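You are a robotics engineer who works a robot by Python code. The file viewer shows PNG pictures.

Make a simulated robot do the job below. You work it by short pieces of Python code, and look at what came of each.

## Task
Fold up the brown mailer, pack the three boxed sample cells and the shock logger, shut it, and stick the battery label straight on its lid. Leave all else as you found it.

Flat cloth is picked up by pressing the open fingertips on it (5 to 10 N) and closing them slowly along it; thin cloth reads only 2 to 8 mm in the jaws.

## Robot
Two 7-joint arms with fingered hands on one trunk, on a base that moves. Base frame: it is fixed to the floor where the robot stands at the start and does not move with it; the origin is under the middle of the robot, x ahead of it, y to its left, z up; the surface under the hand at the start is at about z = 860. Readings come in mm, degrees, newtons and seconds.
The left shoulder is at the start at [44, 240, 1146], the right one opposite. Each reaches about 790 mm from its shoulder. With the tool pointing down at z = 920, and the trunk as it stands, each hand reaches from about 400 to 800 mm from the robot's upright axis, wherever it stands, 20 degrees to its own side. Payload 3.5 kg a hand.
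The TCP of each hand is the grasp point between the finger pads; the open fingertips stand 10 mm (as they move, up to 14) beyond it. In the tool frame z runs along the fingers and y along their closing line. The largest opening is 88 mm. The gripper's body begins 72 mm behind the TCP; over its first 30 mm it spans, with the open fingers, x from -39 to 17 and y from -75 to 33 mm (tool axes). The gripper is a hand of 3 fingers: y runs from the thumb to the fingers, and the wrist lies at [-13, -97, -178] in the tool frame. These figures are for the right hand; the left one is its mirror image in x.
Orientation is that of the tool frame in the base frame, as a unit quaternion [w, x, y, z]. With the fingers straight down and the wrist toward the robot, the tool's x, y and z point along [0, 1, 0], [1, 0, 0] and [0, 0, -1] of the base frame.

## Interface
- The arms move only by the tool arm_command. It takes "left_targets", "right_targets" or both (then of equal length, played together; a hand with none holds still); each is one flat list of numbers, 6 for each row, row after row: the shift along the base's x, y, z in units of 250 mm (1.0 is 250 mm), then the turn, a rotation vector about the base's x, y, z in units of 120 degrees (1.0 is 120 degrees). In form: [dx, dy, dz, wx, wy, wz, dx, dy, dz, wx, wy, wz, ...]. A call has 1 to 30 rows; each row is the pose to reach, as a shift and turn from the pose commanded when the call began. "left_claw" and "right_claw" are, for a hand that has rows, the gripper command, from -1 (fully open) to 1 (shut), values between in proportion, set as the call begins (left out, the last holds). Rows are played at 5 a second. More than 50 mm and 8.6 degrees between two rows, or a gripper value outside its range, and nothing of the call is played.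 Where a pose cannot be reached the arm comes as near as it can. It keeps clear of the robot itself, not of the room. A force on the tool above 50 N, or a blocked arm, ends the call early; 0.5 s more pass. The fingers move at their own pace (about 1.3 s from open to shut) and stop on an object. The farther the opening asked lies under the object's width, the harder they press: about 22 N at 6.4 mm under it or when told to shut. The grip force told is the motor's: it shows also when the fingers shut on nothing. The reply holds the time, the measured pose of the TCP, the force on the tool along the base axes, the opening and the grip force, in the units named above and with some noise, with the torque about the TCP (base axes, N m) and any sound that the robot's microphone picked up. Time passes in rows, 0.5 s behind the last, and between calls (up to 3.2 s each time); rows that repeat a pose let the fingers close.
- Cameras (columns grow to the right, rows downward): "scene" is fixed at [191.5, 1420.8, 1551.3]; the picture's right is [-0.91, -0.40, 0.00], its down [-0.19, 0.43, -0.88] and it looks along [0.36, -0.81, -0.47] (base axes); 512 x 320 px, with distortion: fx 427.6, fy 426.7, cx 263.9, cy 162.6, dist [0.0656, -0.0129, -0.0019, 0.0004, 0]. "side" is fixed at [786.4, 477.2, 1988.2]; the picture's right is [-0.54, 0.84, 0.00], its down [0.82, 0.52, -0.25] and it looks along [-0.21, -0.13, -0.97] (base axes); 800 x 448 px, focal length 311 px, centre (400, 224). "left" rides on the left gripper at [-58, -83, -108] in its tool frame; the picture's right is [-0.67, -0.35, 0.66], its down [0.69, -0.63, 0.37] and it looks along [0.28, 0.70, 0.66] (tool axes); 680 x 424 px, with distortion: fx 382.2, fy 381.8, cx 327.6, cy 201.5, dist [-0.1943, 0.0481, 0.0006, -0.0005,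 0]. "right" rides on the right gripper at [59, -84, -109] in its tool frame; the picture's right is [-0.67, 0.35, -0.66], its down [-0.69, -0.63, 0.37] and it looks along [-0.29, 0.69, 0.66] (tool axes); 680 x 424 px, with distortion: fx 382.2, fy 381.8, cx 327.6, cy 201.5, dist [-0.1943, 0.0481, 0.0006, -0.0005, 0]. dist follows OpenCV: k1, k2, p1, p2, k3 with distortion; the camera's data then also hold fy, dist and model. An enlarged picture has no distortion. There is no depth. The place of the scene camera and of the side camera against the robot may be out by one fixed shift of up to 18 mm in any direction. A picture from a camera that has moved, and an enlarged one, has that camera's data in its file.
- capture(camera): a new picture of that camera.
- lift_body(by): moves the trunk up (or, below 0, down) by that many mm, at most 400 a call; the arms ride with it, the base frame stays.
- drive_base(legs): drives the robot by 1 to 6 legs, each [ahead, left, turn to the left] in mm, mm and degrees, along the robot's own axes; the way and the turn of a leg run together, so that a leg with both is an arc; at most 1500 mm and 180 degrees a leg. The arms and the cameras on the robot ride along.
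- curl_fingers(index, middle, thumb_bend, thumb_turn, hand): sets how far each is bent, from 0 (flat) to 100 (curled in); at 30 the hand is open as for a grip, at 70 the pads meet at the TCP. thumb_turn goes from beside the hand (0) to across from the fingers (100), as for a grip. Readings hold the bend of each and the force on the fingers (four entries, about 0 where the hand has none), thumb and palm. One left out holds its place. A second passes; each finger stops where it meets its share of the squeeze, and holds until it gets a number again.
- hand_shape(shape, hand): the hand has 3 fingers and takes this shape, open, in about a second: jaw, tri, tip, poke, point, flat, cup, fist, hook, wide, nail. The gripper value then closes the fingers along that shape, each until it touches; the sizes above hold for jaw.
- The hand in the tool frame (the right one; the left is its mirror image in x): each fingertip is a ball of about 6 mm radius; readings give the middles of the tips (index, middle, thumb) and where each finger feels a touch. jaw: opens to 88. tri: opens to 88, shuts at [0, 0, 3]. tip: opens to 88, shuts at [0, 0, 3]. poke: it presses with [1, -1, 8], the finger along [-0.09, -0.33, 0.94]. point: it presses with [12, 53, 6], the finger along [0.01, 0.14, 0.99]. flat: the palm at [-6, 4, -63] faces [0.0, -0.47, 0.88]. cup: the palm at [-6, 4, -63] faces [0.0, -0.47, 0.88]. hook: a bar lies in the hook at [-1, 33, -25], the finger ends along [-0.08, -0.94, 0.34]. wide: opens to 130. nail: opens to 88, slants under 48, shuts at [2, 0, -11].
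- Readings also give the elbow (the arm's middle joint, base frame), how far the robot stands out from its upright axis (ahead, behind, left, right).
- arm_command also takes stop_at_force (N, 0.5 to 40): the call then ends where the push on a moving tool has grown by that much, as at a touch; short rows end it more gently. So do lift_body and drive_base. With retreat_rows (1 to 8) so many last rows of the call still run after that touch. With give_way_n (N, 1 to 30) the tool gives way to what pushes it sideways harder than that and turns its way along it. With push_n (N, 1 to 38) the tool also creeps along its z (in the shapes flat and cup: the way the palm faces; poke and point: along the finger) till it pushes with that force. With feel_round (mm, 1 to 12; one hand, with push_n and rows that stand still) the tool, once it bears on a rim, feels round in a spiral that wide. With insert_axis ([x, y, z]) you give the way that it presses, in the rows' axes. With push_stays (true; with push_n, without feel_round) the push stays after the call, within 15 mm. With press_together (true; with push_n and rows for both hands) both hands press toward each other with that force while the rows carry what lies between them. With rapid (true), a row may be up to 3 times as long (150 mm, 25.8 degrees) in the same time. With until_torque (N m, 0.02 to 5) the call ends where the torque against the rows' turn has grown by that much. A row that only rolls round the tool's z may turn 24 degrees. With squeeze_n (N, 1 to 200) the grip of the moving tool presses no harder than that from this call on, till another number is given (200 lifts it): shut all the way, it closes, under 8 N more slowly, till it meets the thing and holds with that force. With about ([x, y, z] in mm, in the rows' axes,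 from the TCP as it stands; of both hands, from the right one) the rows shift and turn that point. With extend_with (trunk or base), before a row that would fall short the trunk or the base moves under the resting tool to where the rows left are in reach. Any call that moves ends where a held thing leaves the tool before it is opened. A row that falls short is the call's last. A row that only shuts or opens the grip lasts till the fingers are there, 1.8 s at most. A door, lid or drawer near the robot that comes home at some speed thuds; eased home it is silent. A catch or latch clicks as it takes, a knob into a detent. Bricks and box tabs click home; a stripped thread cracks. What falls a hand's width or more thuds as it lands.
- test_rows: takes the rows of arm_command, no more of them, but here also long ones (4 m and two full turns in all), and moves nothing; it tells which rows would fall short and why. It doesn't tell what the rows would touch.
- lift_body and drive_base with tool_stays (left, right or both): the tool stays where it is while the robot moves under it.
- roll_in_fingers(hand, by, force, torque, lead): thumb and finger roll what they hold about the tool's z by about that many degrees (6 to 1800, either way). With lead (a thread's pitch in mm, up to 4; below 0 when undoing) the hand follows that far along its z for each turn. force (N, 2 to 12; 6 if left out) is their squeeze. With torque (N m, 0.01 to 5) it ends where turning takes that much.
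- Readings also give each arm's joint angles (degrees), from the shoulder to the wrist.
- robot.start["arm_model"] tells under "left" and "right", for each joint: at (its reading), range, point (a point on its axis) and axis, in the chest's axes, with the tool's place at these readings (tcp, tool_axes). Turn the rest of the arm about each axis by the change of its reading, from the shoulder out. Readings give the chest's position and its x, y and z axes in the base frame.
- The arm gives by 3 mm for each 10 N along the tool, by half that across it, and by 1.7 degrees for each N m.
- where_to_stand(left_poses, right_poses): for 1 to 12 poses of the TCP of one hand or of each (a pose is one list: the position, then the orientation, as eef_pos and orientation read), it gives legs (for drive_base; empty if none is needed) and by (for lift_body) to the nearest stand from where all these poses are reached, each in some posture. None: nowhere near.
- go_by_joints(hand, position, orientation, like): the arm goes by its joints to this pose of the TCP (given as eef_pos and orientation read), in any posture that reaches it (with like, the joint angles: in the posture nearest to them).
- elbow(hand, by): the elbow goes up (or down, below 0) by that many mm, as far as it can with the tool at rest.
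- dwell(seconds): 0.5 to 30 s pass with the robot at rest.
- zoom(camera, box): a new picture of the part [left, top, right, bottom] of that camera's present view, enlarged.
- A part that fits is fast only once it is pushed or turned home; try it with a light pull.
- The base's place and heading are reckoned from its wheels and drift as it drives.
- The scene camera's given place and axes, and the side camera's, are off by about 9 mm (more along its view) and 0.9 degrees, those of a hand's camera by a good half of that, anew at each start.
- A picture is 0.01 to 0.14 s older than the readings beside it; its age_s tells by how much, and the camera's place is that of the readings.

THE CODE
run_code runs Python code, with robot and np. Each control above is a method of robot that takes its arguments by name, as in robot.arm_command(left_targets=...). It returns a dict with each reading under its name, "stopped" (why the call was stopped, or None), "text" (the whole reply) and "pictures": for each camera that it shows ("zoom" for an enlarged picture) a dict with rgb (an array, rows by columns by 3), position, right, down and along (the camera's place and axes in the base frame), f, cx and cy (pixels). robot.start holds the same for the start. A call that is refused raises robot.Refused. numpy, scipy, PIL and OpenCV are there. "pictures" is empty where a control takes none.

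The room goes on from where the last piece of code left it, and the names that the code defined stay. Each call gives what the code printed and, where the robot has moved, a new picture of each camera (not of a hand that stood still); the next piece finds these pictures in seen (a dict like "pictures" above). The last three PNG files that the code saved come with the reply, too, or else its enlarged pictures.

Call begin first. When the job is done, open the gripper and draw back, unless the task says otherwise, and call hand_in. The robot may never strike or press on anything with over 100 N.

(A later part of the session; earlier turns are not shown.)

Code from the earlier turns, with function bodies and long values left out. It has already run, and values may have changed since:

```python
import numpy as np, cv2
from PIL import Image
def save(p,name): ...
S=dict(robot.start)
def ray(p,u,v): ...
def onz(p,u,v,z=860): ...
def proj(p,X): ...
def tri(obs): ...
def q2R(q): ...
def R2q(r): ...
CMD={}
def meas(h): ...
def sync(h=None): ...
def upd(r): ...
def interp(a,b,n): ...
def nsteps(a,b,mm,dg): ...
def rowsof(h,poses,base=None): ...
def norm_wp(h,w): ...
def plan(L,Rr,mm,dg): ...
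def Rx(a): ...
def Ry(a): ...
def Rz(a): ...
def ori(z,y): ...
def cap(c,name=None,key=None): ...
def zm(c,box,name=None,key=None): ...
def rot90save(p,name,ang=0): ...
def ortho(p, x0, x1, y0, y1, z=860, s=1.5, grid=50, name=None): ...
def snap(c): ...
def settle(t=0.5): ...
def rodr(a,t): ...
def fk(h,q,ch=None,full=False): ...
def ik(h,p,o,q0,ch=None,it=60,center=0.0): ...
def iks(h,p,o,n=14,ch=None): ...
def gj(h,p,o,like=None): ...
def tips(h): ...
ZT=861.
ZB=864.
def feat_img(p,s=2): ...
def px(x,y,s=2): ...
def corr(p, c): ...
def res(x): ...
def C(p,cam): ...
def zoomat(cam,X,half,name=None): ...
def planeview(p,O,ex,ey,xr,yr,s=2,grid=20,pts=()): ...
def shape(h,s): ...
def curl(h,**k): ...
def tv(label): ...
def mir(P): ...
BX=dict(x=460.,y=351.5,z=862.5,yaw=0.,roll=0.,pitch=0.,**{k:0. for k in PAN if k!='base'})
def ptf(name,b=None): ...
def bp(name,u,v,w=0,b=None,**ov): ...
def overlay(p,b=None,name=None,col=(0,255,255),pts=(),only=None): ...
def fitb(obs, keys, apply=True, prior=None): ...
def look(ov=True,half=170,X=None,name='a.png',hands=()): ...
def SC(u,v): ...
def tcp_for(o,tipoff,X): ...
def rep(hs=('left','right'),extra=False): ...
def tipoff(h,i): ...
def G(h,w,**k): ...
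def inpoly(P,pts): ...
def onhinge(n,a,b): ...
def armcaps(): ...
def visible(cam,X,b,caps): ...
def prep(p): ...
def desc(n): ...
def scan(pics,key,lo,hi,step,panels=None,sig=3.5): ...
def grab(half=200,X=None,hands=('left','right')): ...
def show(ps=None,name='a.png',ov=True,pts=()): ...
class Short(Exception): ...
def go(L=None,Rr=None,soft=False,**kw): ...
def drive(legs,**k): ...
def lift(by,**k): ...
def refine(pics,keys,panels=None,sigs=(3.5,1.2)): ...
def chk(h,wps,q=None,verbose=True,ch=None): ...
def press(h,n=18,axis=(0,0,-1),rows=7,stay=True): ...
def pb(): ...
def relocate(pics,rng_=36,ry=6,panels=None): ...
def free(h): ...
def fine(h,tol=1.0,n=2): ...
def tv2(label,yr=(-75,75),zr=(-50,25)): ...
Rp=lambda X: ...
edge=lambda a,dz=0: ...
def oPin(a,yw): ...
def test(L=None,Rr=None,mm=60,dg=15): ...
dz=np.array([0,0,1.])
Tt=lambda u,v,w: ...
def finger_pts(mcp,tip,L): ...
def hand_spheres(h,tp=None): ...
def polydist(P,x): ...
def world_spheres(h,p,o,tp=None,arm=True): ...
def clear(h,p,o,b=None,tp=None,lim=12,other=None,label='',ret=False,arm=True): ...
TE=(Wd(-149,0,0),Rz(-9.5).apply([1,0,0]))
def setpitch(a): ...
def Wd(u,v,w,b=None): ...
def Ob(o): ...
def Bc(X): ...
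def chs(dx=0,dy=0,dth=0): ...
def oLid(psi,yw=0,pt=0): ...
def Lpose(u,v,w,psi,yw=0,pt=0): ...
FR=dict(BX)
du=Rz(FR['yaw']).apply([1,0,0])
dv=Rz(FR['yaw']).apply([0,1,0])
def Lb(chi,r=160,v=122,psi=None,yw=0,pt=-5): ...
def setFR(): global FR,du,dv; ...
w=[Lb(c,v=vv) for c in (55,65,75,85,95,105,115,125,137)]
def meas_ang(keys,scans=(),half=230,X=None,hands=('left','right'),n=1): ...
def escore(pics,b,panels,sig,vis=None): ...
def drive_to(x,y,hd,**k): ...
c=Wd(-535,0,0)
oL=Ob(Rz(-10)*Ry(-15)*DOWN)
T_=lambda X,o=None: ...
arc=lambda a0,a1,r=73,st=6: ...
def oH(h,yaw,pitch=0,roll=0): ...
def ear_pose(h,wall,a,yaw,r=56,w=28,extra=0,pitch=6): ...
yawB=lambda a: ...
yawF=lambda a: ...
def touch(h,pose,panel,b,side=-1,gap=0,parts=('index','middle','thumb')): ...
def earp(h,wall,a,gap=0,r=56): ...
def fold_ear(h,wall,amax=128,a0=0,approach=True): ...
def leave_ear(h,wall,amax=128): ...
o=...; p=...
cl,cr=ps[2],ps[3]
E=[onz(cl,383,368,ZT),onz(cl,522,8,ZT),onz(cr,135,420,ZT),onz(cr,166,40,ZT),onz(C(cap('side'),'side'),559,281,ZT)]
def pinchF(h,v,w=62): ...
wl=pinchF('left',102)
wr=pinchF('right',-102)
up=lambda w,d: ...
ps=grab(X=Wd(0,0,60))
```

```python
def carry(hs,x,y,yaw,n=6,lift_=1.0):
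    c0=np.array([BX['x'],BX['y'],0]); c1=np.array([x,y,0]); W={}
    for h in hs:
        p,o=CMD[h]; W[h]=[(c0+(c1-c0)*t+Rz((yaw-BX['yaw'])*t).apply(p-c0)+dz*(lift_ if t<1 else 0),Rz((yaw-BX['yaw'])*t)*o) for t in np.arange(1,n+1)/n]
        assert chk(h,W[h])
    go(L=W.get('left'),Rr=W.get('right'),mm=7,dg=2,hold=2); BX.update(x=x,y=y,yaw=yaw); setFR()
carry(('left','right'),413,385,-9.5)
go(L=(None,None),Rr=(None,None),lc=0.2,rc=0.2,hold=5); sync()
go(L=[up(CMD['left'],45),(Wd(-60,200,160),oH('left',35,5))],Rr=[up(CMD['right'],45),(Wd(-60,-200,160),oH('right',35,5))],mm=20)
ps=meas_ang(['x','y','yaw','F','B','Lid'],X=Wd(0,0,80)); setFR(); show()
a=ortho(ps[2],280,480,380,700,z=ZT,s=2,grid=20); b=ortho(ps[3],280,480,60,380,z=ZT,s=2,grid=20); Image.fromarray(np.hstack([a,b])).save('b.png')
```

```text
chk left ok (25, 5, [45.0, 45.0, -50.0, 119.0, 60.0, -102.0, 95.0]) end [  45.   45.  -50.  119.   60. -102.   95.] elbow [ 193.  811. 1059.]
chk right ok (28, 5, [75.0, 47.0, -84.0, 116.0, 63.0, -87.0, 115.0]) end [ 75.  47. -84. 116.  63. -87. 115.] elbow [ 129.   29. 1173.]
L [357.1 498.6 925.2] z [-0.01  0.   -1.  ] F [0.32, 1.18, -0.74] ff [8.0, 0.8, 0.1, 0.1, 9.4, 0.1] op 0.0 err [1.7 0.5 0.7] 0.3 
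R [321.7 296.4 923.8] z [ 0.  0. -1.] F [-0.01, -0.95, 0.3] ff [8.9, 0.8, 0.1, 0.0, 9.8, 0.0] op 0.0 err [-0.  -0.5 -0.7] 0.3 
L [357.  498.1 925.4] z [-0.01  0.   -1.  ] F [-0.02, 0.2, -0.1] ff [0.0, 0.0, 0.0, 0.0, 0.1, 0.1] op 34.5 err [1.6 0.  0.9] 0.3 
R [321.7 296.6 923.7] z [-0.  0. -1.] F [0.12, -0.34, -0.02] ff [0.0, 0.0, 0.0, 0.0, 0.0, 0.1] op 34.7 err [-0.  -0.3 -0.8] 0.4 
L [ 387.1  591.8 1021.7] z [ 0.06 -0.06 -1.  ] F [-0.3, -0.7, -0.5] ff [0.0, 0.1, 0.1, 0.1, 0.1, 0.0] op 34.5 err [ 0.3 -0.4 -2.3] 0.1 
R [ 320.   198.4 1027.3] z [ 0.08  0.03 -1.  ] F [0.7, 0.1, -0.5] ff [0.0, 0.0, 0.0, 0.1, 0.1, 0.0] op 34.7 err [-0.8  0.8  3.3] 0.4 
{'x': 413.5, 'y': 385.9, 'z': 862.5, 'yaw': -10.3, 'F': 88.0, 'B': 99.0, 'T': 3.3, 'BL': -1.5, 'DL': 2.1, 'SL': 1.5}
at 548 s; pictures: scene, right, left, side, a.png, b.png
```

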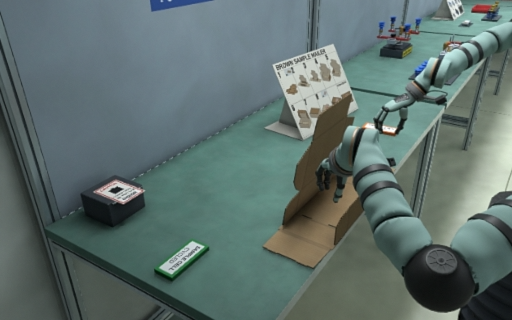

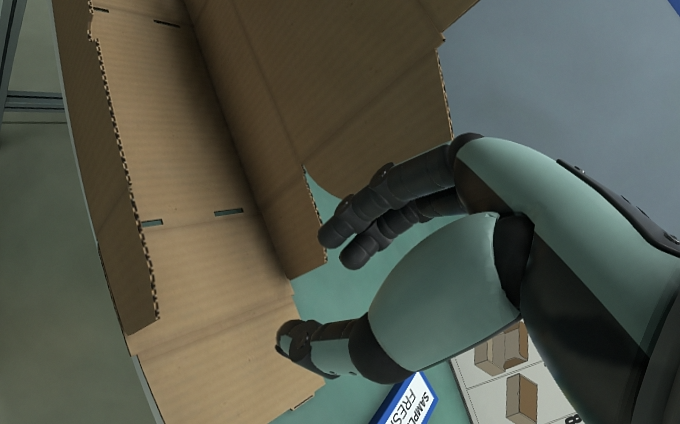

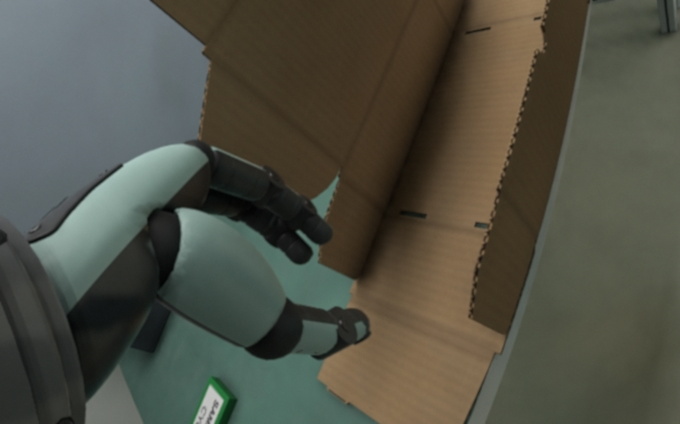

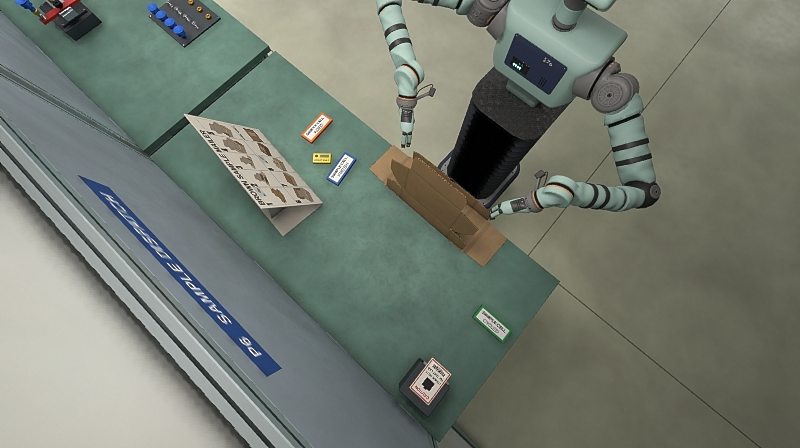

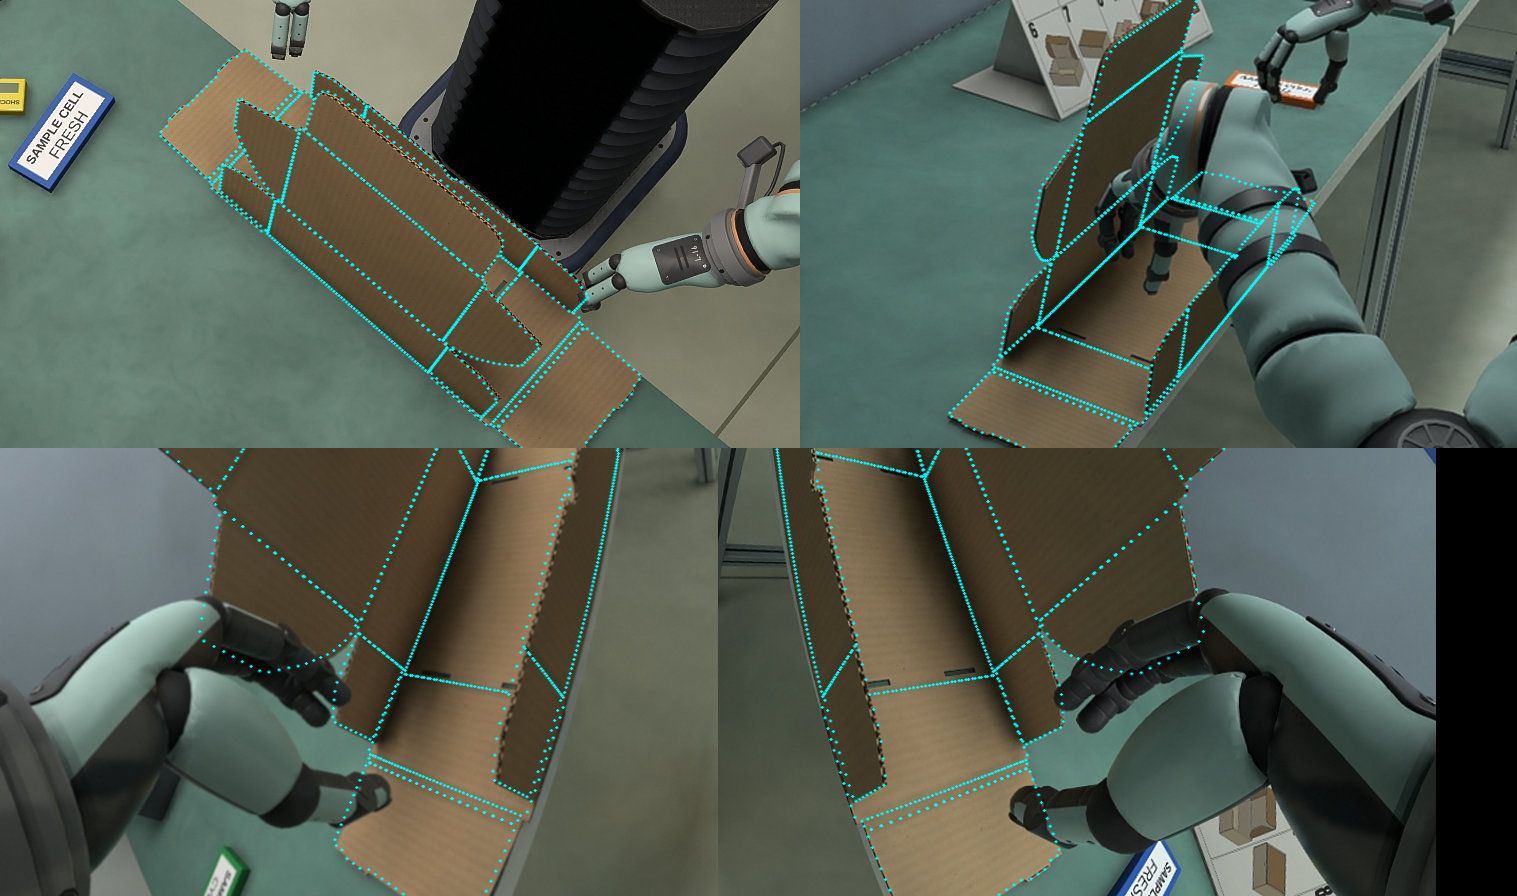

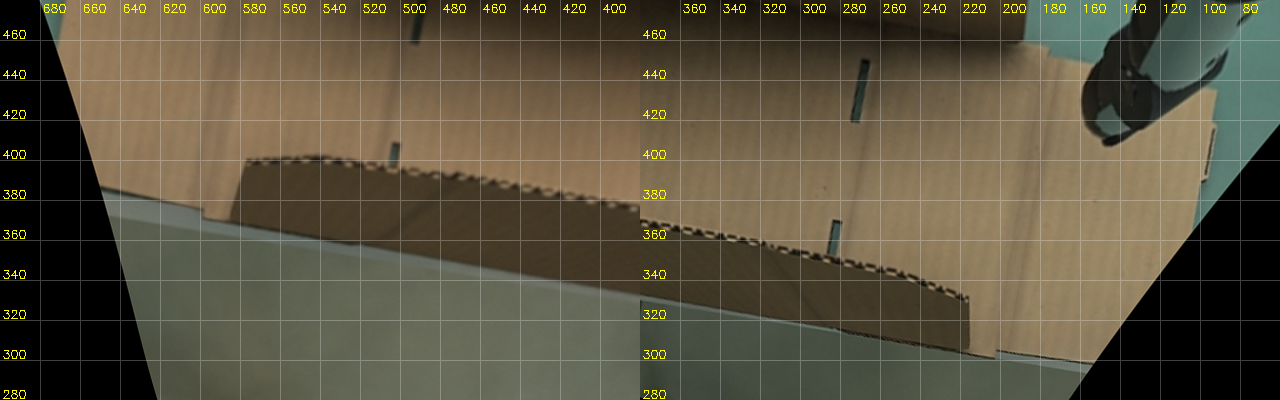

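```python
def hold_in(h,u,v,yaw=70,n=25,claw=0.45,pitch=0,via=True):
    s=1 if h=='left' else -1; o=oH(h,yaw,pitch); sync(h)
    w=[(Wd(u-15,v+s*70,135),o),(Wd(u,v,100),o),(Wd(u,v,11),o)]
    clear(h,*w[1],lim=8,label='hold'); assert chk(h,w)
    if S[h+'_shape']!='jaw': shape(h,'jaw'); sync(h)
    G(h,w[:2],quiet=True,**{h[0]+'c':claw}); sync(h); G(h,w[2:],mm=12,hold=2,quiet=True); press(h,n,rows=10)
def unhold(h,park=True):
    s=1 if h=='left' else -1; sync(h); p=CMD[h][0]
    G(h,[(p+dz*30,None),(p+dz*105-du*8,None)],mm=20,quiet=True); sync(h)
    if park: G(h,(Wd(-50,s*210,165),oH(h,40,5)))
hold_in('right',-12,-15)
shape('left','point'); settle(0.6); sync('left'); print(S['left_fingertips']); PT=tipoff('left',0)
oL=oH('left',35,25)
def wallp(h,n,a,v,o,r=70,side=1,gap=0):
    u=76+r if n=='B' else -76-r
    return touch(h,(tcp_for(o,tipoff(h,0),bp(n,u,v,8*side,**{n:a})),o),n,{n:a},side=side,gap=gap)
W_=lambda a,gap=0:wallp('left','B',a,85,oL,gap=gap)
for a in (99,75): clear('left',*W_(a),b=dict(B=a),lim=15,other=meas('right'))
p,o=W_(99,10)
w=[(p-du*30+dz*60+dv*20,o),(p,o)]
assert chk('left',w+[W_(75)])
go(L=w); fine('left',n=1)
go(L=[W_(a) for a in (99,90,82,76)],mm=5,hold=5)
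BX['B']=77; ps=meas_ang(['x','y','yaw','B','Lid'],[('B',68,90)])
go(L=[W_(95,10),w[0]],mm=10); settle(5)
BX['B']=86; ps=meas_ang(['x','y','yaw','F','B','Lid'],[('B',76,100)]); show()
```

```text
hold right clear
chk right ok (28, 0, [90.0, 72.0, -91.0, 116.0, 84.0, -40.0, 41.0]) end [ 72.  31. -78.  74.  99. -46.  -5.] elbow [ 157.   96. 1129.]
R [398.5 373.3 872.1] z [-0. -0. -1.] F [-0.97, -2.03, 21.98] ff [4.6, 0.4, 0.0, 0.0, 19.7, 0.0] op 25.5 err [0. 0. 0.] 0.0 
[[-11.0, 52.2, -0.1], [7.8, -5.8, -49.0], [-14.7, 25.8, -22.9]]
 left index2/B:0 index1/B:1 index1/Lid:1 index2/Lid:1 index0/Lid:8 index1/DL:10 index0/DL:10 index2/DL:12
 left index2/B:0 index2/Lid:5 index1/B:6 index1/Lid:6 index1/DL:15
chk left ok (27, 0, [34.0, 60.0, -24.0, 117.0, 79.0, -69.0, 33.0]) end [ 37.  40. -33.  88.  61. -39.   9.] elbow [ 164.  806. 1022.]
L [452.7 502.1 905.6] z [ 0.3  -0.3  -0.91] F [-0.3, -0.7, 0.3] ff [0.0, 0.1, 0.0, 0.1, 0.1, 0.1] op 80.7 err [ 2.6 -0.3 -1.1] 0.3 
L [452.  502.  907.3] z [ 0.3 -0.3 -0.9] F [-0.21, 0.04, 0.12] ff [0.0, 0.0, 0.1, 0.1, 0.0, 0.0] op 80.7 err [ 1.9 -0.4  0.6] 0.3 
L [488.8 495.2 912.1] z [ 0.3 -0.3 -0.9] F [-0.73, 0.64, 0.09] ff [0.8, 0.1, 0.1, 0.1, 0.0, 0.1] op 0.3 err [ 0.1 -0.6  1.7] 0.4 
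{'x': 412.4, 'y': 385.3, 'z': 862.5, 'yaw': -10.3, 'F': 88.0, 'B': 72.4, 'Lid': -1.9, 'T': 3.3, 'BL': -1.5, 'DL': 2.1, 'SL': 1.5}
L [424.3 527.2 966.7] z [ 0.3  -0.3  -0.91] F [0.3, 0.3, -0.7] ff [0.0, 0.0, 0.0, 0.0, 0.0, 0.0] op 80.6 err [ 0.2 -0.2 -0. ] 0.3 
{'x': 413.0, 'y': 386.4, 'z': 862.5, 'yaw': -10.3, 'F': 89.0, 'B': 86.0, 'Lid': -0.8, 'T': 3.3, 'BL': -1.5, 'DL': 2.1, 'SL': 1.5}
at 571 s; pictures: scene, right, left, side, a.png
```

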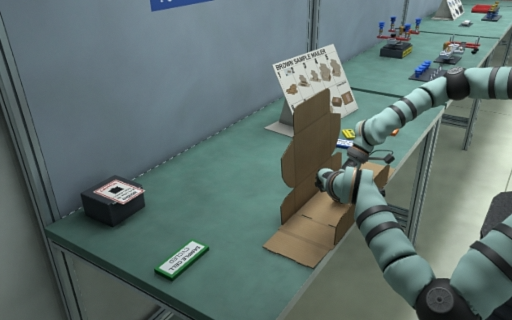

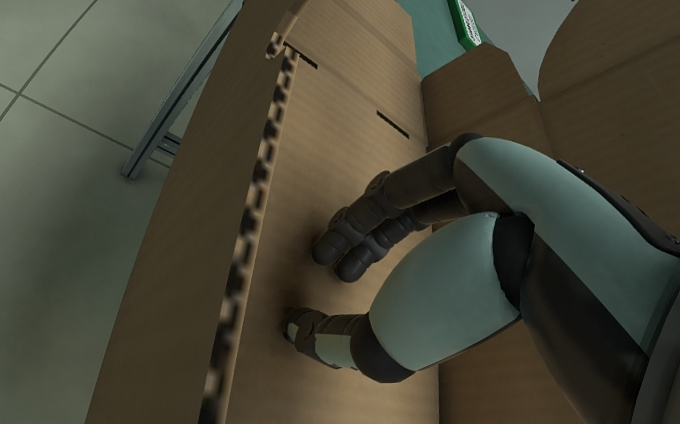

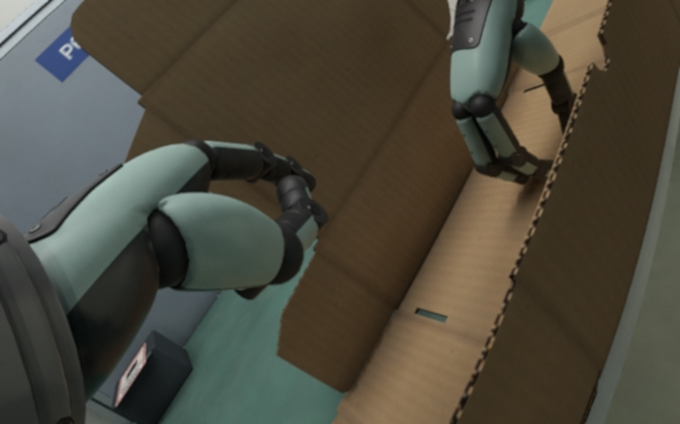

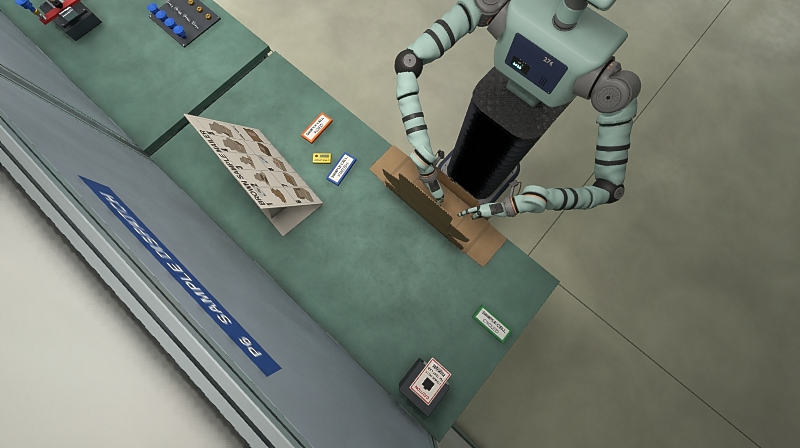

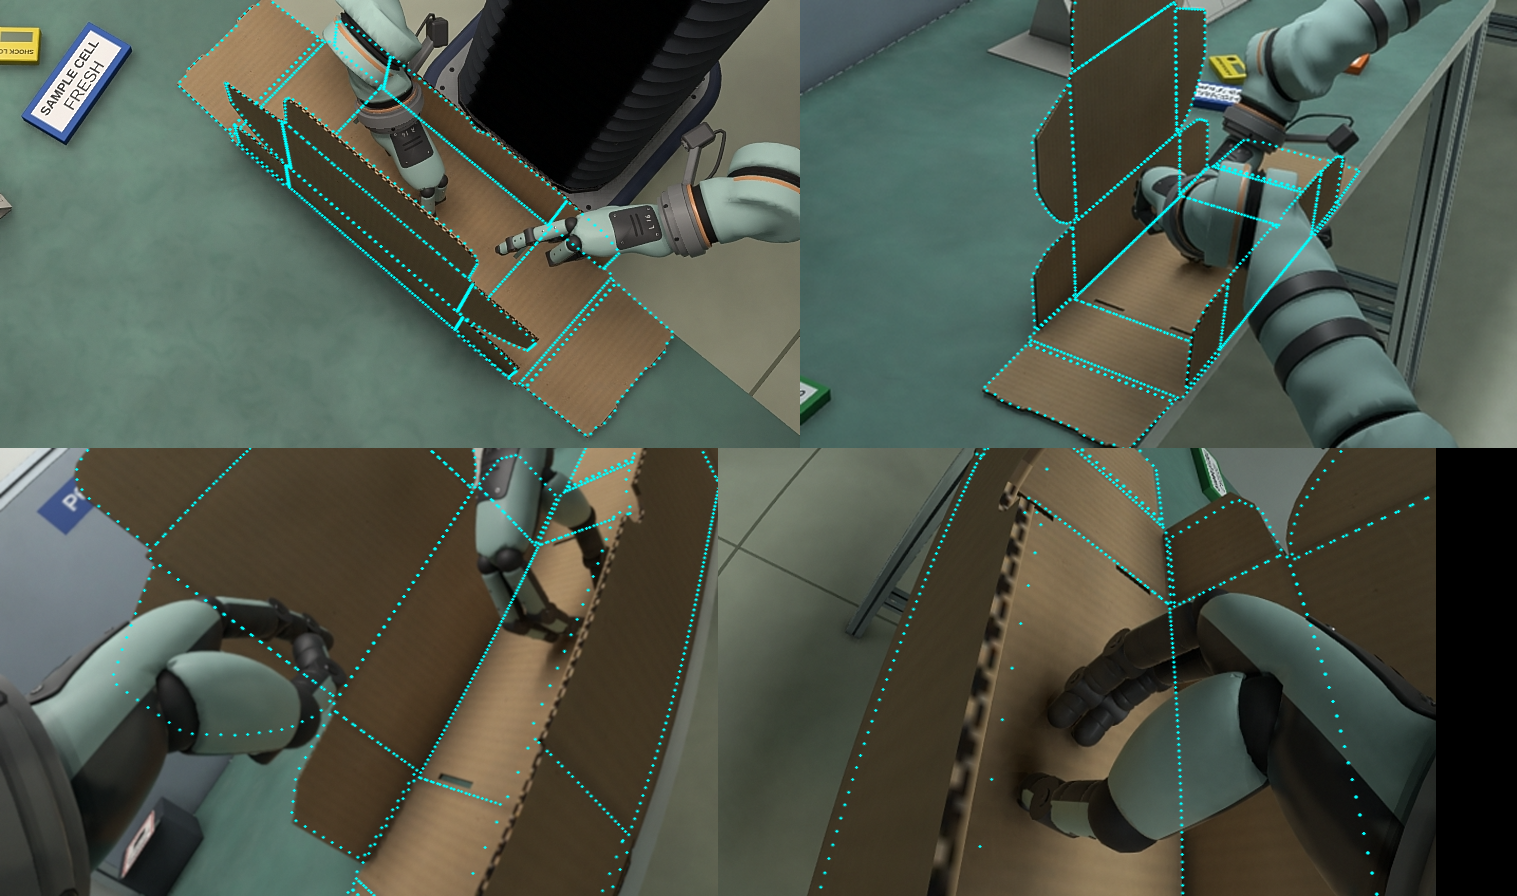

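```python
sync(); go(L=(Wd(-50,230,165),oH('left',45,10))); unhold('right')
c=Wd(-485,0,0); drive_to(c[0],c[1],FR['yaw']); settle(0.5)
ps=meas_ang(['x','y','yaw','F','B'],X=Wd(0,0,80)); setFR()
hold_in('right',-8,-10,n=28)
def earp(h,wall,a,gap=0,r=60,w=14):
    s=1 if h=='left' else -1; n=wall+h[0].upper(); f=1 if wall=='B' else -1
    yaw=np.interp(a,[0,60,130],[78,65,50]) if wall=='B' else np.interp(a,[0,60,130],[50,70,88])
    o=oH(h,yaw,np.interp(a,[0,90,130],[14,10,4]))
    X=bp(n,f*(76+w+1.5),s*(115+r),-8,**{n:a})
    return touch(h,(tcp_for(o,tipoff(h,0),X),o),n,{n:a},gap=gap,parts=('index',))
print(S['left_fingertips'])
for a in (0,30,60,90,110,128): clear('left',*earp('left','B',a),b=dict(BL=a),lim=7,other=meas('right'),label='B%d'%a)
for a in (0,30,60,90,110,128): clear('left',*earp('left','F',a),b=dict(BL=90,FL=a),lim=7,other=meas('right'),label='F%d'%a)
p,o=earp('left','B',0,gap=7)
chk('left',[(p+dv*70+dz*110,o),(p+dv*45,o),(p,o)]+[earp('left','B',a) for a in range(0,130,20)])
```

```text
L [ 407.4  622.7 1031.1] z [ 0.1  -0.14 -0.99] F [0.2, 0.1, -0.4] ff [0.0, 0.1, 0.0, 0.0, 0.0, 0.1] op 80.6 err [1.8 1.6 2.1] 0.5 
Traceback (most recent call last):
  File "code65", line 2, in <module>
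    sync(); go(L=(Wd(-50,230,165),oH('left',45,10))); unhold('right')
                                                      ~~~~~~^^^^^^^^^
  File "code64", line 10, in unhold
    G(h,[(p+dz*30,None),(p+dz*105-du*8,None)],mm=20,quiet=True); sync(h)
    ~^^^^^^^^^^^^^^^^^^^^^^^^^^^^^^^^^^^^^^^^^^^^^^^^^^^^^^^^^^
  File "code16", line 35, in G
    def G(h,w,**k): return go(**{('L' if h=='left' else 'Rr'):w},**k)
                           ~~^^^^^^^^^^^^^^^^^^^^^^^^^^^^^^^^^^^^^^^^
  File "code20", line 6, in go
    if not soft and (r['short'] or (r['stopped'] and 'stop_at_force' not in kw)): raise Short(str(r['stopped']))
                                                                                  ^^^^^^^^^^^^^^^^^^^^^^^^^^^^^^
Short: stopped in row 3 (right hand): the held thing left the tool; the commanded pose is now the measured one
at 573 s; pictures: scene, right, left, side
```

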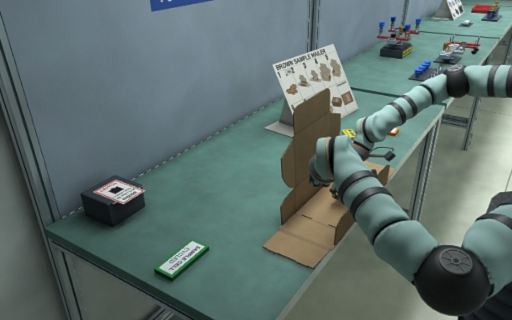

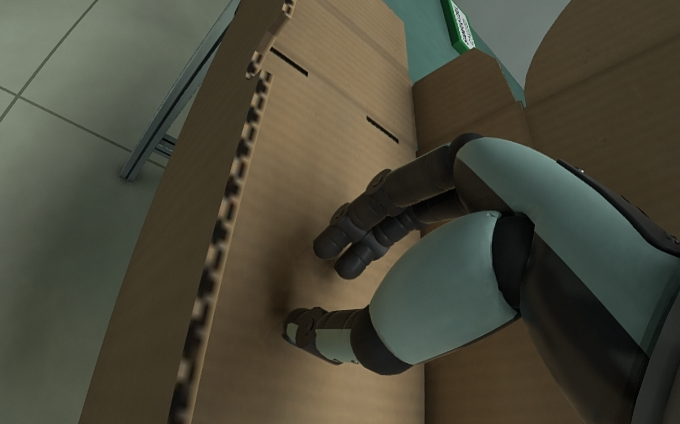

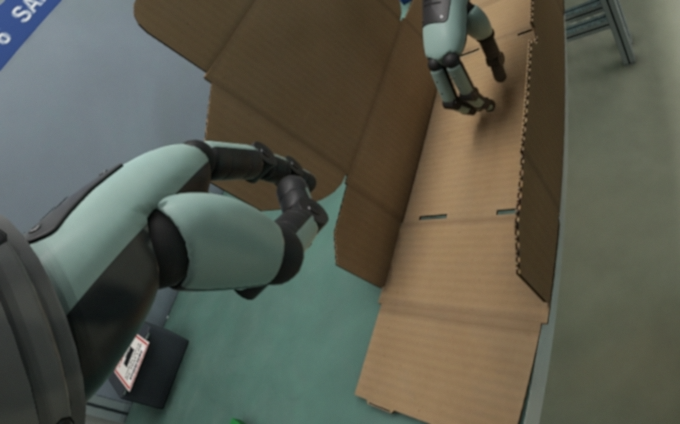

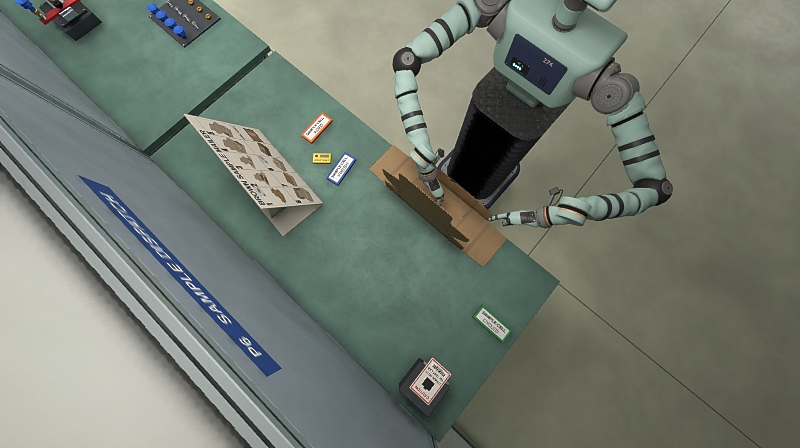

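```python
def unhold(h,park=True):
    s=1 if h=='left' else -1; sync(h); p=CMD[h][0]
    G(h,(p+dz*30,None),mm=15,quiet=True,soft=True); sync(h)
    G(h,(np.r_[p[:2],ZB+112]-du*8,None),mm=20,quiet=True); sync(h)
    if park: G(h,(Wd(-50,s*210,165),oH(h,40,5)))
unhold('right')
c=Wd(-485,0,0); drive_to(c[0],c[1],FR['yaw']); settle(0.5)
ps=meas_ang(['x','y','yaw','F','B'],X=Wd(0,0,80)); setFR()
hold_in('right',-8,-10,n=28)
def earp(h,wall,a,gap=0,r=60,w=14):
    s=1 if h=='left' else -1; n=wall+h[0].upper(); f=1 if wall=='B' else -1
    yaw=np.interp(a,[0,60,130],[78,65,50]) if wall=='B' else np.interp(a,[0,60,130],[50,70,88])
    o=oH(h,yaw,np.interp(a,[0,90,130],[14,10,4]))
    X=bp(n,f*(76+w+1.5),s*(115+r),-8,**{n:a})
    return touch(h,(tcp_for(o,tipoff(h,0),X),o),n,{n:a},gap=gap,parts=('index',))
print(S['left_fingertips'])
for a in (0,30,60,90,110,128): clear('left',*earp('left','B',a),b=dict(BL=a),lim=7,other=meas('right'),label='B%d'%a)
for a in (0,30,60,90,110,128): clear('left',*earp('left','F',a),b=dict(BL=90,FL=a),lim=7,other=meas('right'),label='F%d'%a)
p,o=earp('left','B',0,gap=7)
chk('left',[(p+dv*70+dz*110,o),(p+dv*45,o),(p,o)]+[earp('left','B',a) for a in range(0,130,20)])
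```

```text
R [ 324.6  188.5 1028.8] z [ 0.07  0.04 -1.  ] F [0.9, 0.1, -0.4] ff [0.1, 0.1, 0.0, 0.0, 0.1, 0.0] op 23.8 err [-2.   0.2 -0.2] 0.3 
base [-62.3, 473.7, -9.8] None
{'x': 413.4, 'y': 386.2, 'z': 862.5, 'yaw': -10.3, 'F': 87.5, 'B': 86.0, 'Lid': -0.8, 'T': 3.3, 'BL': -1.5, 'DL': 2.1, 'SL': 1.5}
hold right clear
chk right ok (29, 0, [90.0, 73.0, -92.0, 115.0, 89.0, -37.0, 30.0]) end [ 71.  39. -82.  90.  89. -42.   6.] elbow [ 193.   77. 1145.]
R [403.5 379.5 873.9] z [-0. -0. -1.] F [0.3, -2.23, 23.74] ff [7.6, 0.0, 0.0, 0.1, 19.7, 0.0] op 23.4 err [0. 0. 0.] 0.0 
[[-11.0, 51.5, 0.4], [7.8, -5.8, -49.0], [-14.7, 25.8, -22.9]]
B0 left index1/BL:0 index0/BL:0 index2/BL:2
B30 left index1/BL:0 index2/BL:0 index0/BL:3
B60 left index2/BL:0 index1/BL:1
B90 left index2/BL:0 index1/BL:2
B110 left index2/BL:0 index1/BL:1
B128 left index1/BL:0 index2/BL:0
F0 left index1/FL:0 index2/FL:1 index0/FL:4
F30 left index1/FL:0 index2/FL:0 index0/FL:7
F60 left index2/FL:0 index1/FL:1
F90 left index2/FL:0 index1/FL:1
F110 left index2/FL:0 index1/FL:1
F128 left index2/FL:0 index1/FL:1 middle0/BL:5 middle1/BL:5
chk left ok (29, 1, [54.0, 32.0, -15.0, 31.0, 120.0, -97.0, -64.0]) end [ 29.  36. -28. 100.  76. -73.   5.] elbow [ 192.  828. 1001.]
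at 587 s; pictures: scene, right, left, side, 628_zoom.png, 630_zoom.png
```

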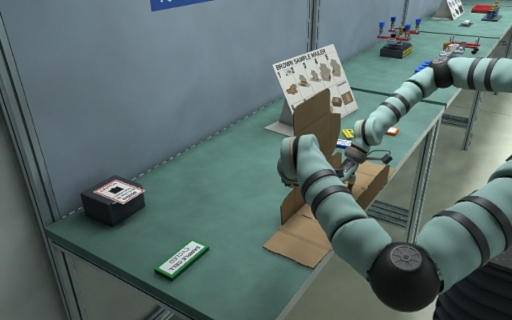

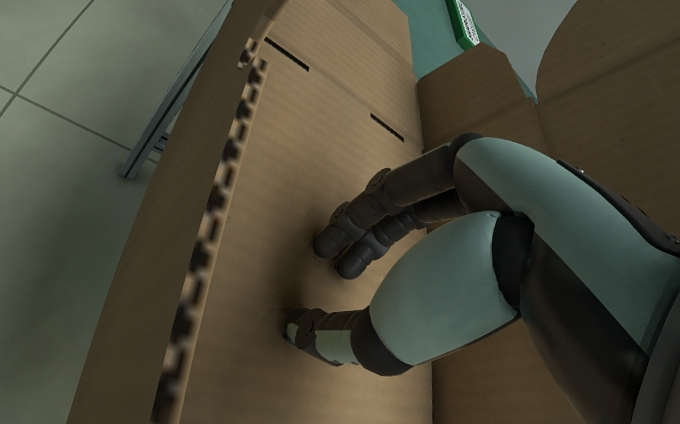

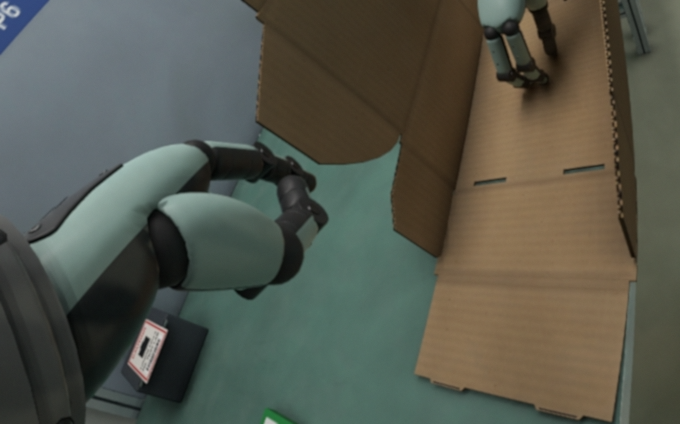

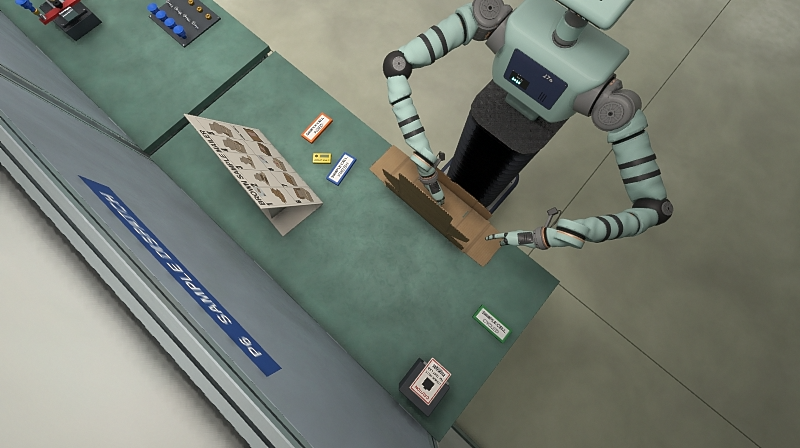

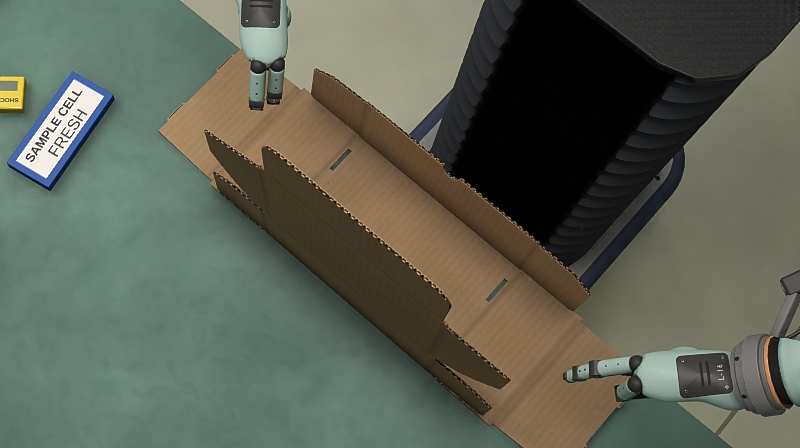

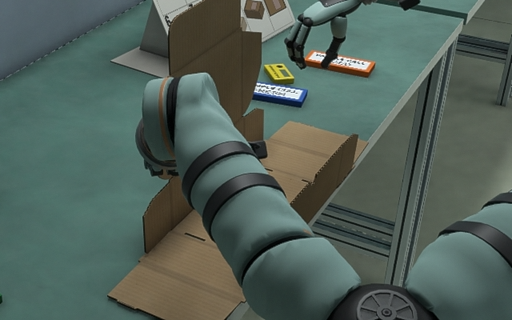

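```python
def earp(h,wall,a,gap=0,r=62,w=13):
    s=1 if h=='left' else -1; n=wall+h[0].upper(); f=1 if wall=='B' else -1
    yaw=np.interp(a,[0,60,130],[78,68,52]) if wall=='B' else np.interp(a,[0,60,130],[45,65,88])
    o=oH(h,yaw,np.interp(a,[0,60,90,130],[23,20,14,6]))
    if wall=='B': o=Ob(Ry(np.interp(a,[0,50],[5,0]))*Rz(-FR['yaw'])*o)
    X=bp(n,f*(76+w+1.5),s*(115+r),-8,**{n:a}); X[2]=ZB+w
    return touch(h,(tcp_for(o,tipoff(h,0),X),o),n,{n:a},gap=gap,parts=('index',))
def ear_in(h,wall):
    s=1 if h=='left' else -1; p,o=earp(h,wall,0,gap=7)
    pre=[(p+s*dv*60+dz*110-du*30,o),(p+s*dv*35+dz*10,o),(p,o)] if wall=='B' else [(p+s*dv*25+dz*100-du*10,o),(p+s*dv*12-du*6+dz*5,o),(p,o)]
    assert chk(h,pre+[earp(h,wall,a) for a in range(0,130,20)])
    sync(h); G(h,pre[:1],quiet=True); sync(h); G(h,pre[1:],mm=20,quiet=True); fine(h,tol=1.5,n=1)
def ear_push(h,wall,angs,lim=3.6):
    for a0,a1 in zip(angs[:-1],angs[1:]):
        r=G(h,[earp(h,wall,a) for a in np.linspace(a0,a1,int((a1-a0)/5)+1)[1:]],mm=10,hold=3)
        if np.linalg.norm(r[h+'_mean force'])>lim: print('too hard at',a1); return False
    return True
clear('left',*earp('left','B',0),lim=7)
ear_in('left','B'); ok=ear_push('left','B',[0,10,20,35,55])
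BX['BL']=55; ps=grab(half=170,X=Wd(0,80,60)); show()
```

```text
left index1/BL:-2 index2/BL:-2 index0/BL:2 thumb1/IL:6 index2/SL:7
chk left FAIL at wp 1 [550. 626. 867.] e 5 [  63.   28.   -6.    6.  121. -105.  -72.]
Traceback (most recent call last):
  File "code67", line 20, in <module>
    ear_in('left','B'); ok=ear_push('left','B',[0,10,20,35,55])
    ~~~~~~^^^^^^^^^^^^
  File "code67", line 12, in ear_in
    assert chk(h,pre+[earp(h,wall,a) for a in range(0,130,20)])
           ~~~^^^^^^^^^^^^^^^^^^^^^^^^^^^^^^^^^^^^^^^^^^^^^^^^^
AssertionError
at 587 s; pictures: none, as the robot has not moved
```

```python
unhold('right'); go(L=(Wd(-30,270,210),None),Rr=(Wd(-30,-230,210),None)); lift(-70)
hold_in('right',-8,-10,n=28)
ear_in('left','B'); ok=ear_push('left','B',[0,10,20,35,55])
BX['BL']=55; ps=grab(half=170,X=Wd(0,80,60)); show()
```

```text
R [ 325.7  189.9 1026.2] z [ 0.08  0.04 -1.  ] F [0.3, -0.8, 0.9] ff [0.1, 0.0, 0.0, 0.0, 0.0, 0.0] op 23.2 err [-0.8  1.3 -2.8] 0.2 
L [ 425.8  656.8 1075.5] z [ 0.09 -0.14 -0.99] F [0.2, 0.0, 0.5] ff [0.0, 0.0, 0.0, 0.0, 0.0, 0.0] op 80.6 err [-6.5 -0.4  1.5] 0.2 
R [ 342.4  165.8 1075.4] z [ 0.08  0.04 -1.  ] F [0.7, 0.3, 0.4] ff [0.0, 0.0, 0.0, 0.0, 0.0, 0.0] op 23.2 err [-0.2  0.5  1.4] 0.2 
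chest [-46.6, 473.2, 1143.1] None
hold right clear
chk right ok (18, 0, [72.0, 87.0, -58.0, 126.0, 103.0, -54.0, 26.0]) end [ 70.  44. -65. 103.  90. -62.  17.] elbow [ 199.   54. 1062.]
R [404.3 375.3 872.2] z [ 0.  0. -1.] F [-0.31, -1.98, 24.27] ff [1.6, 5.4, 0.0, 0.0, 19.5, 0.1] op 25.8 err [0. 0. 0.] 0.0 
chk left ok (19, 0, [49.0, 54.0, -14.0, 70.0, 145.0, -104.0, -30.0]) end [ 34.  41. -22. 112.  83. -81.  12.] elbow [218. 843. 941.]
L [542.6 592.1 856.7] z [-0.07 -0.37 -0.93] F [0.22, 0.04, -0.01] ff [0.1, 0.0, 0.1, 0.0, 0.0, 0.1] op 80.6 err [-0.9  0.1 -0.1] 0.5 
L [522.3 596.2 856.5] z [-0.05 -0.37 -0.93] F [0.31, -0.09, -0.32] ff [0.5, 0.0, 0.0, 0.0, 0.0, 0.0] op 0.1 err [-2.6  0.2 -1.3] 0.7 
L [512.9 596.5 858.5] z [-0.02 -0.36 -0.93] F [0.69, -0.26, -0.32] ff [1.0, 0.0, 0.1, 0.0, 0.1, 0.0] op 80.9 err [-0.1 -1.3  0.9] 0.4 
L [495.7 594.3 856.6] z [ 0.02 -0.36 -0.93] F [2.0, 0.65, 0.02] ff [1.9, 0.1, 0.1, 0.0, 0.0, 0.0] op 80.9 err [ 0.2 -0.6 -1.2] 0.3 
L [474.3 585.8 857.1] z [ 0.06 -0.34 -0.94] F [1.26, 0.39, -0.14] ff [1.1, 0.0, 0.0, 0.0, 0.1, 0.0] op 80.9 err [ 0.4  0.5 -1.4] 0.2
at 614 s; pictures: scene, right, left, side, a.png
```

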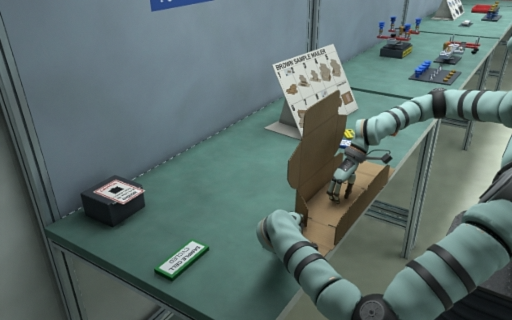

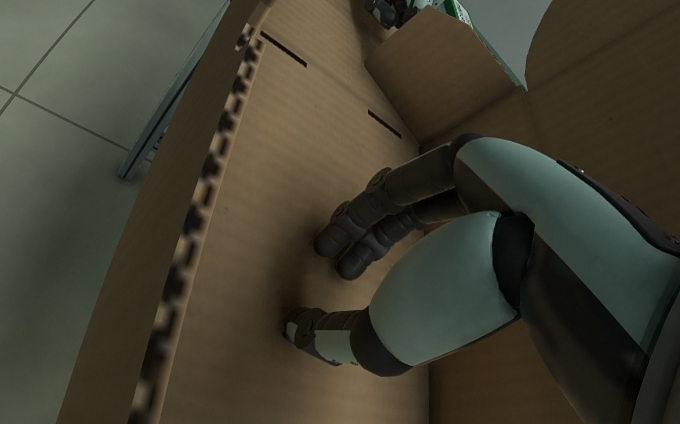

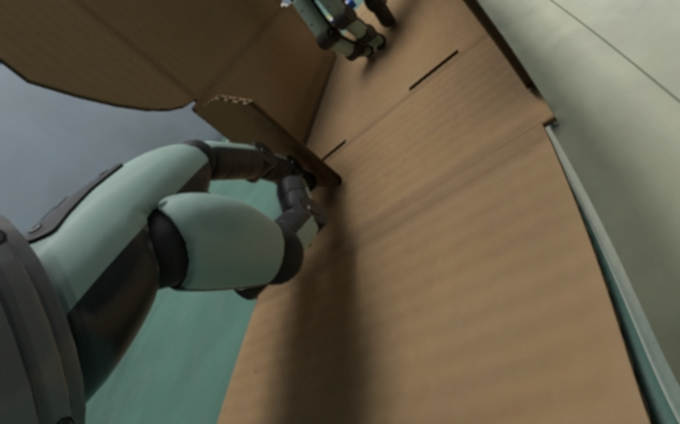

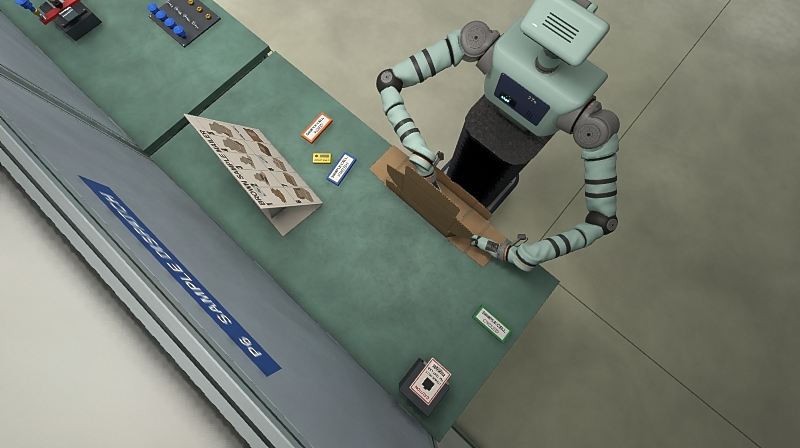

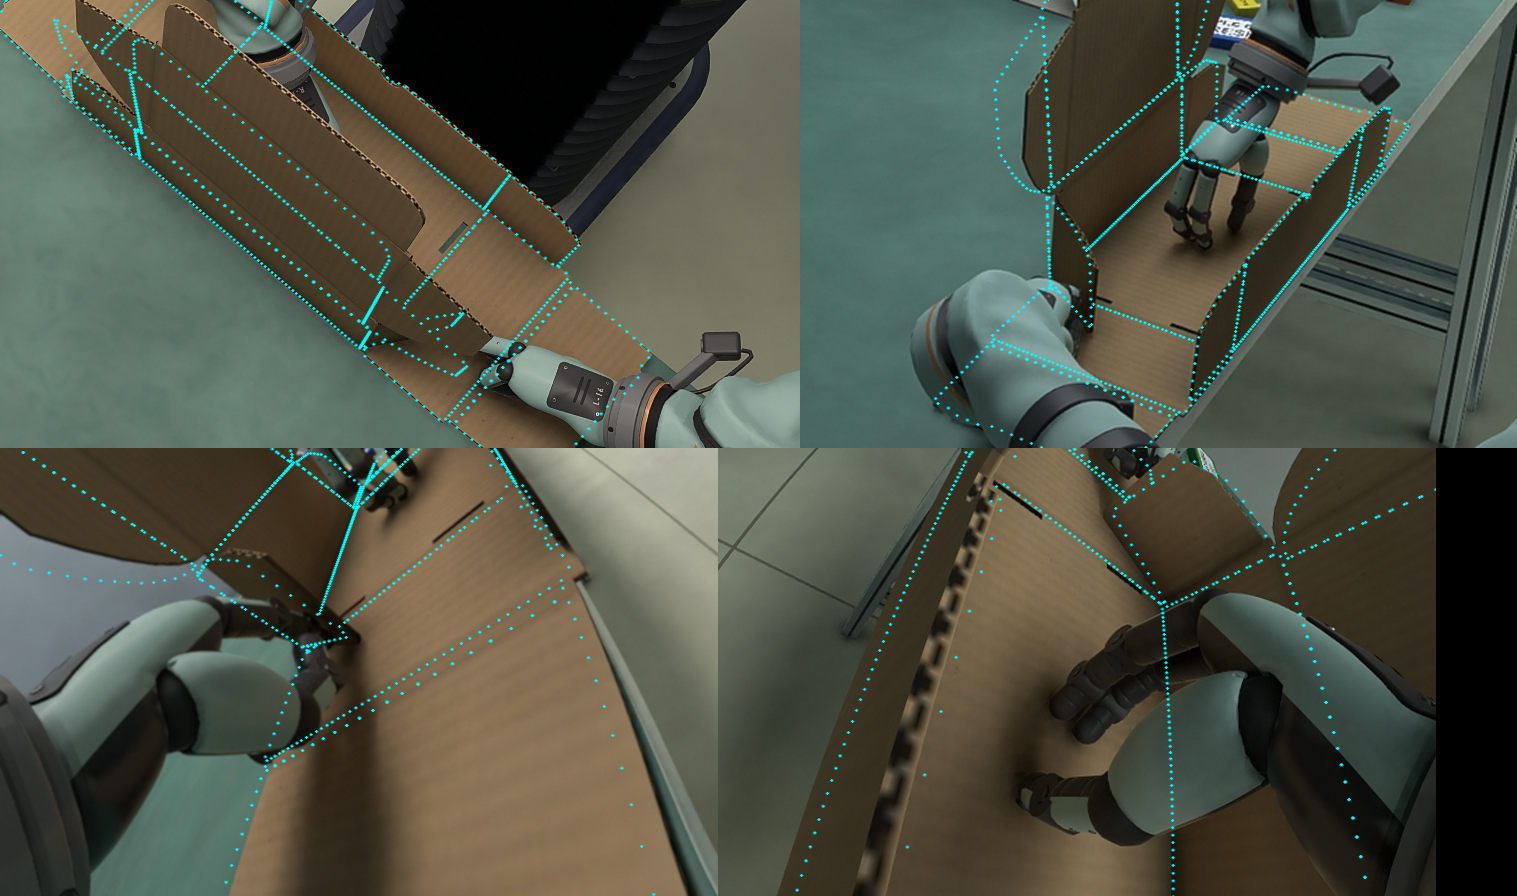

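```python
def ear_out(h,wall,amax=128):
    s=1 if h=='left' else -1
    G(h,[earp(h,wall,a) for a in np.linspace(amax,75,7)],mm=12,quiet=True,soft=True); sync(h)
    G(h,[(CMD[h][0]+s*dv*35+(-du*20 if wall=='B' else du*5)+dz*15,None),(Wd(-30,s*250,140),oH(h,55,12))],mm=25)
ok=ear_push('left','B',[55,80,105,128])
BX['BL']=128; ps=meas_ang(['B','BL'],[('B',80,98),('BL',110,140)],half=170,X=Wd(0,80,60))
ear_out('left','B')
BX['BL']=90; ps=meas_ang(['x','y','yaw','F','B','BL'],[('B',80,98),('BL',60,120)],half=170,X=Wd(0,80,60)); show()
```

```text
L [450.  567.1 862. ] z [ 0.08 -0.26 -0.96] F [0.55, 0.72, -0.16] ff [0.9, 0.0, 0.0, 0.1, 0.0, 0.0] op 0.0 err [-2.   0.1 -0.4] 0.6 
L [439.6 542.  865.6] z [ 0.07 -0.18 -0.98] F [-0.27, 0.84, -0.07] ff [0.5, 0.0, 0.0, 0.1, 0.0, 0.0] op 80.6 err [ 0.2  0.6 -1.3] 0.4 
L [438.6 515.8 871.2] z [ 0.05 -0.1  -0.99] F [-0.21, 0.99, -0.05] ff [1.0, 0.1, 0.0, 0.0, 0.0, 0.1] op 80.6 err [-0.2  0.6 -0.5] 0.3 
{'x': 413.4, 'y': 386.2, 'z': 862.5, 'yaw': -10.3, 'F': 87.5, 'B': 90.9, 'Lid': -0.8, 'T': 3.3, 'BL': 114.0, 'DL': 2.1, 'SL': 1.5}
L [ 429.6  638.  1004.9] z [ 0.09 -0.18 -0.98] F [-1.1, -0.1, 0.2] ff [0.0, 0.1, 0.1, 0.0, 0.1, 0.0] op 0.0 err [0.8 0.5 0.9] 0.4 
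{'x': 413.9, 'y': 387.2, 'z': 862.5, 'yaw': -10.3, 'F': 89.0, 'B': 91.0, 'Lid': -0.8, 'T': 3.3, 'BL': 89.0, 'DL': 2.1, 'SL': 1.5}
at 624 s; pictures: scene, left, side, a.png
```

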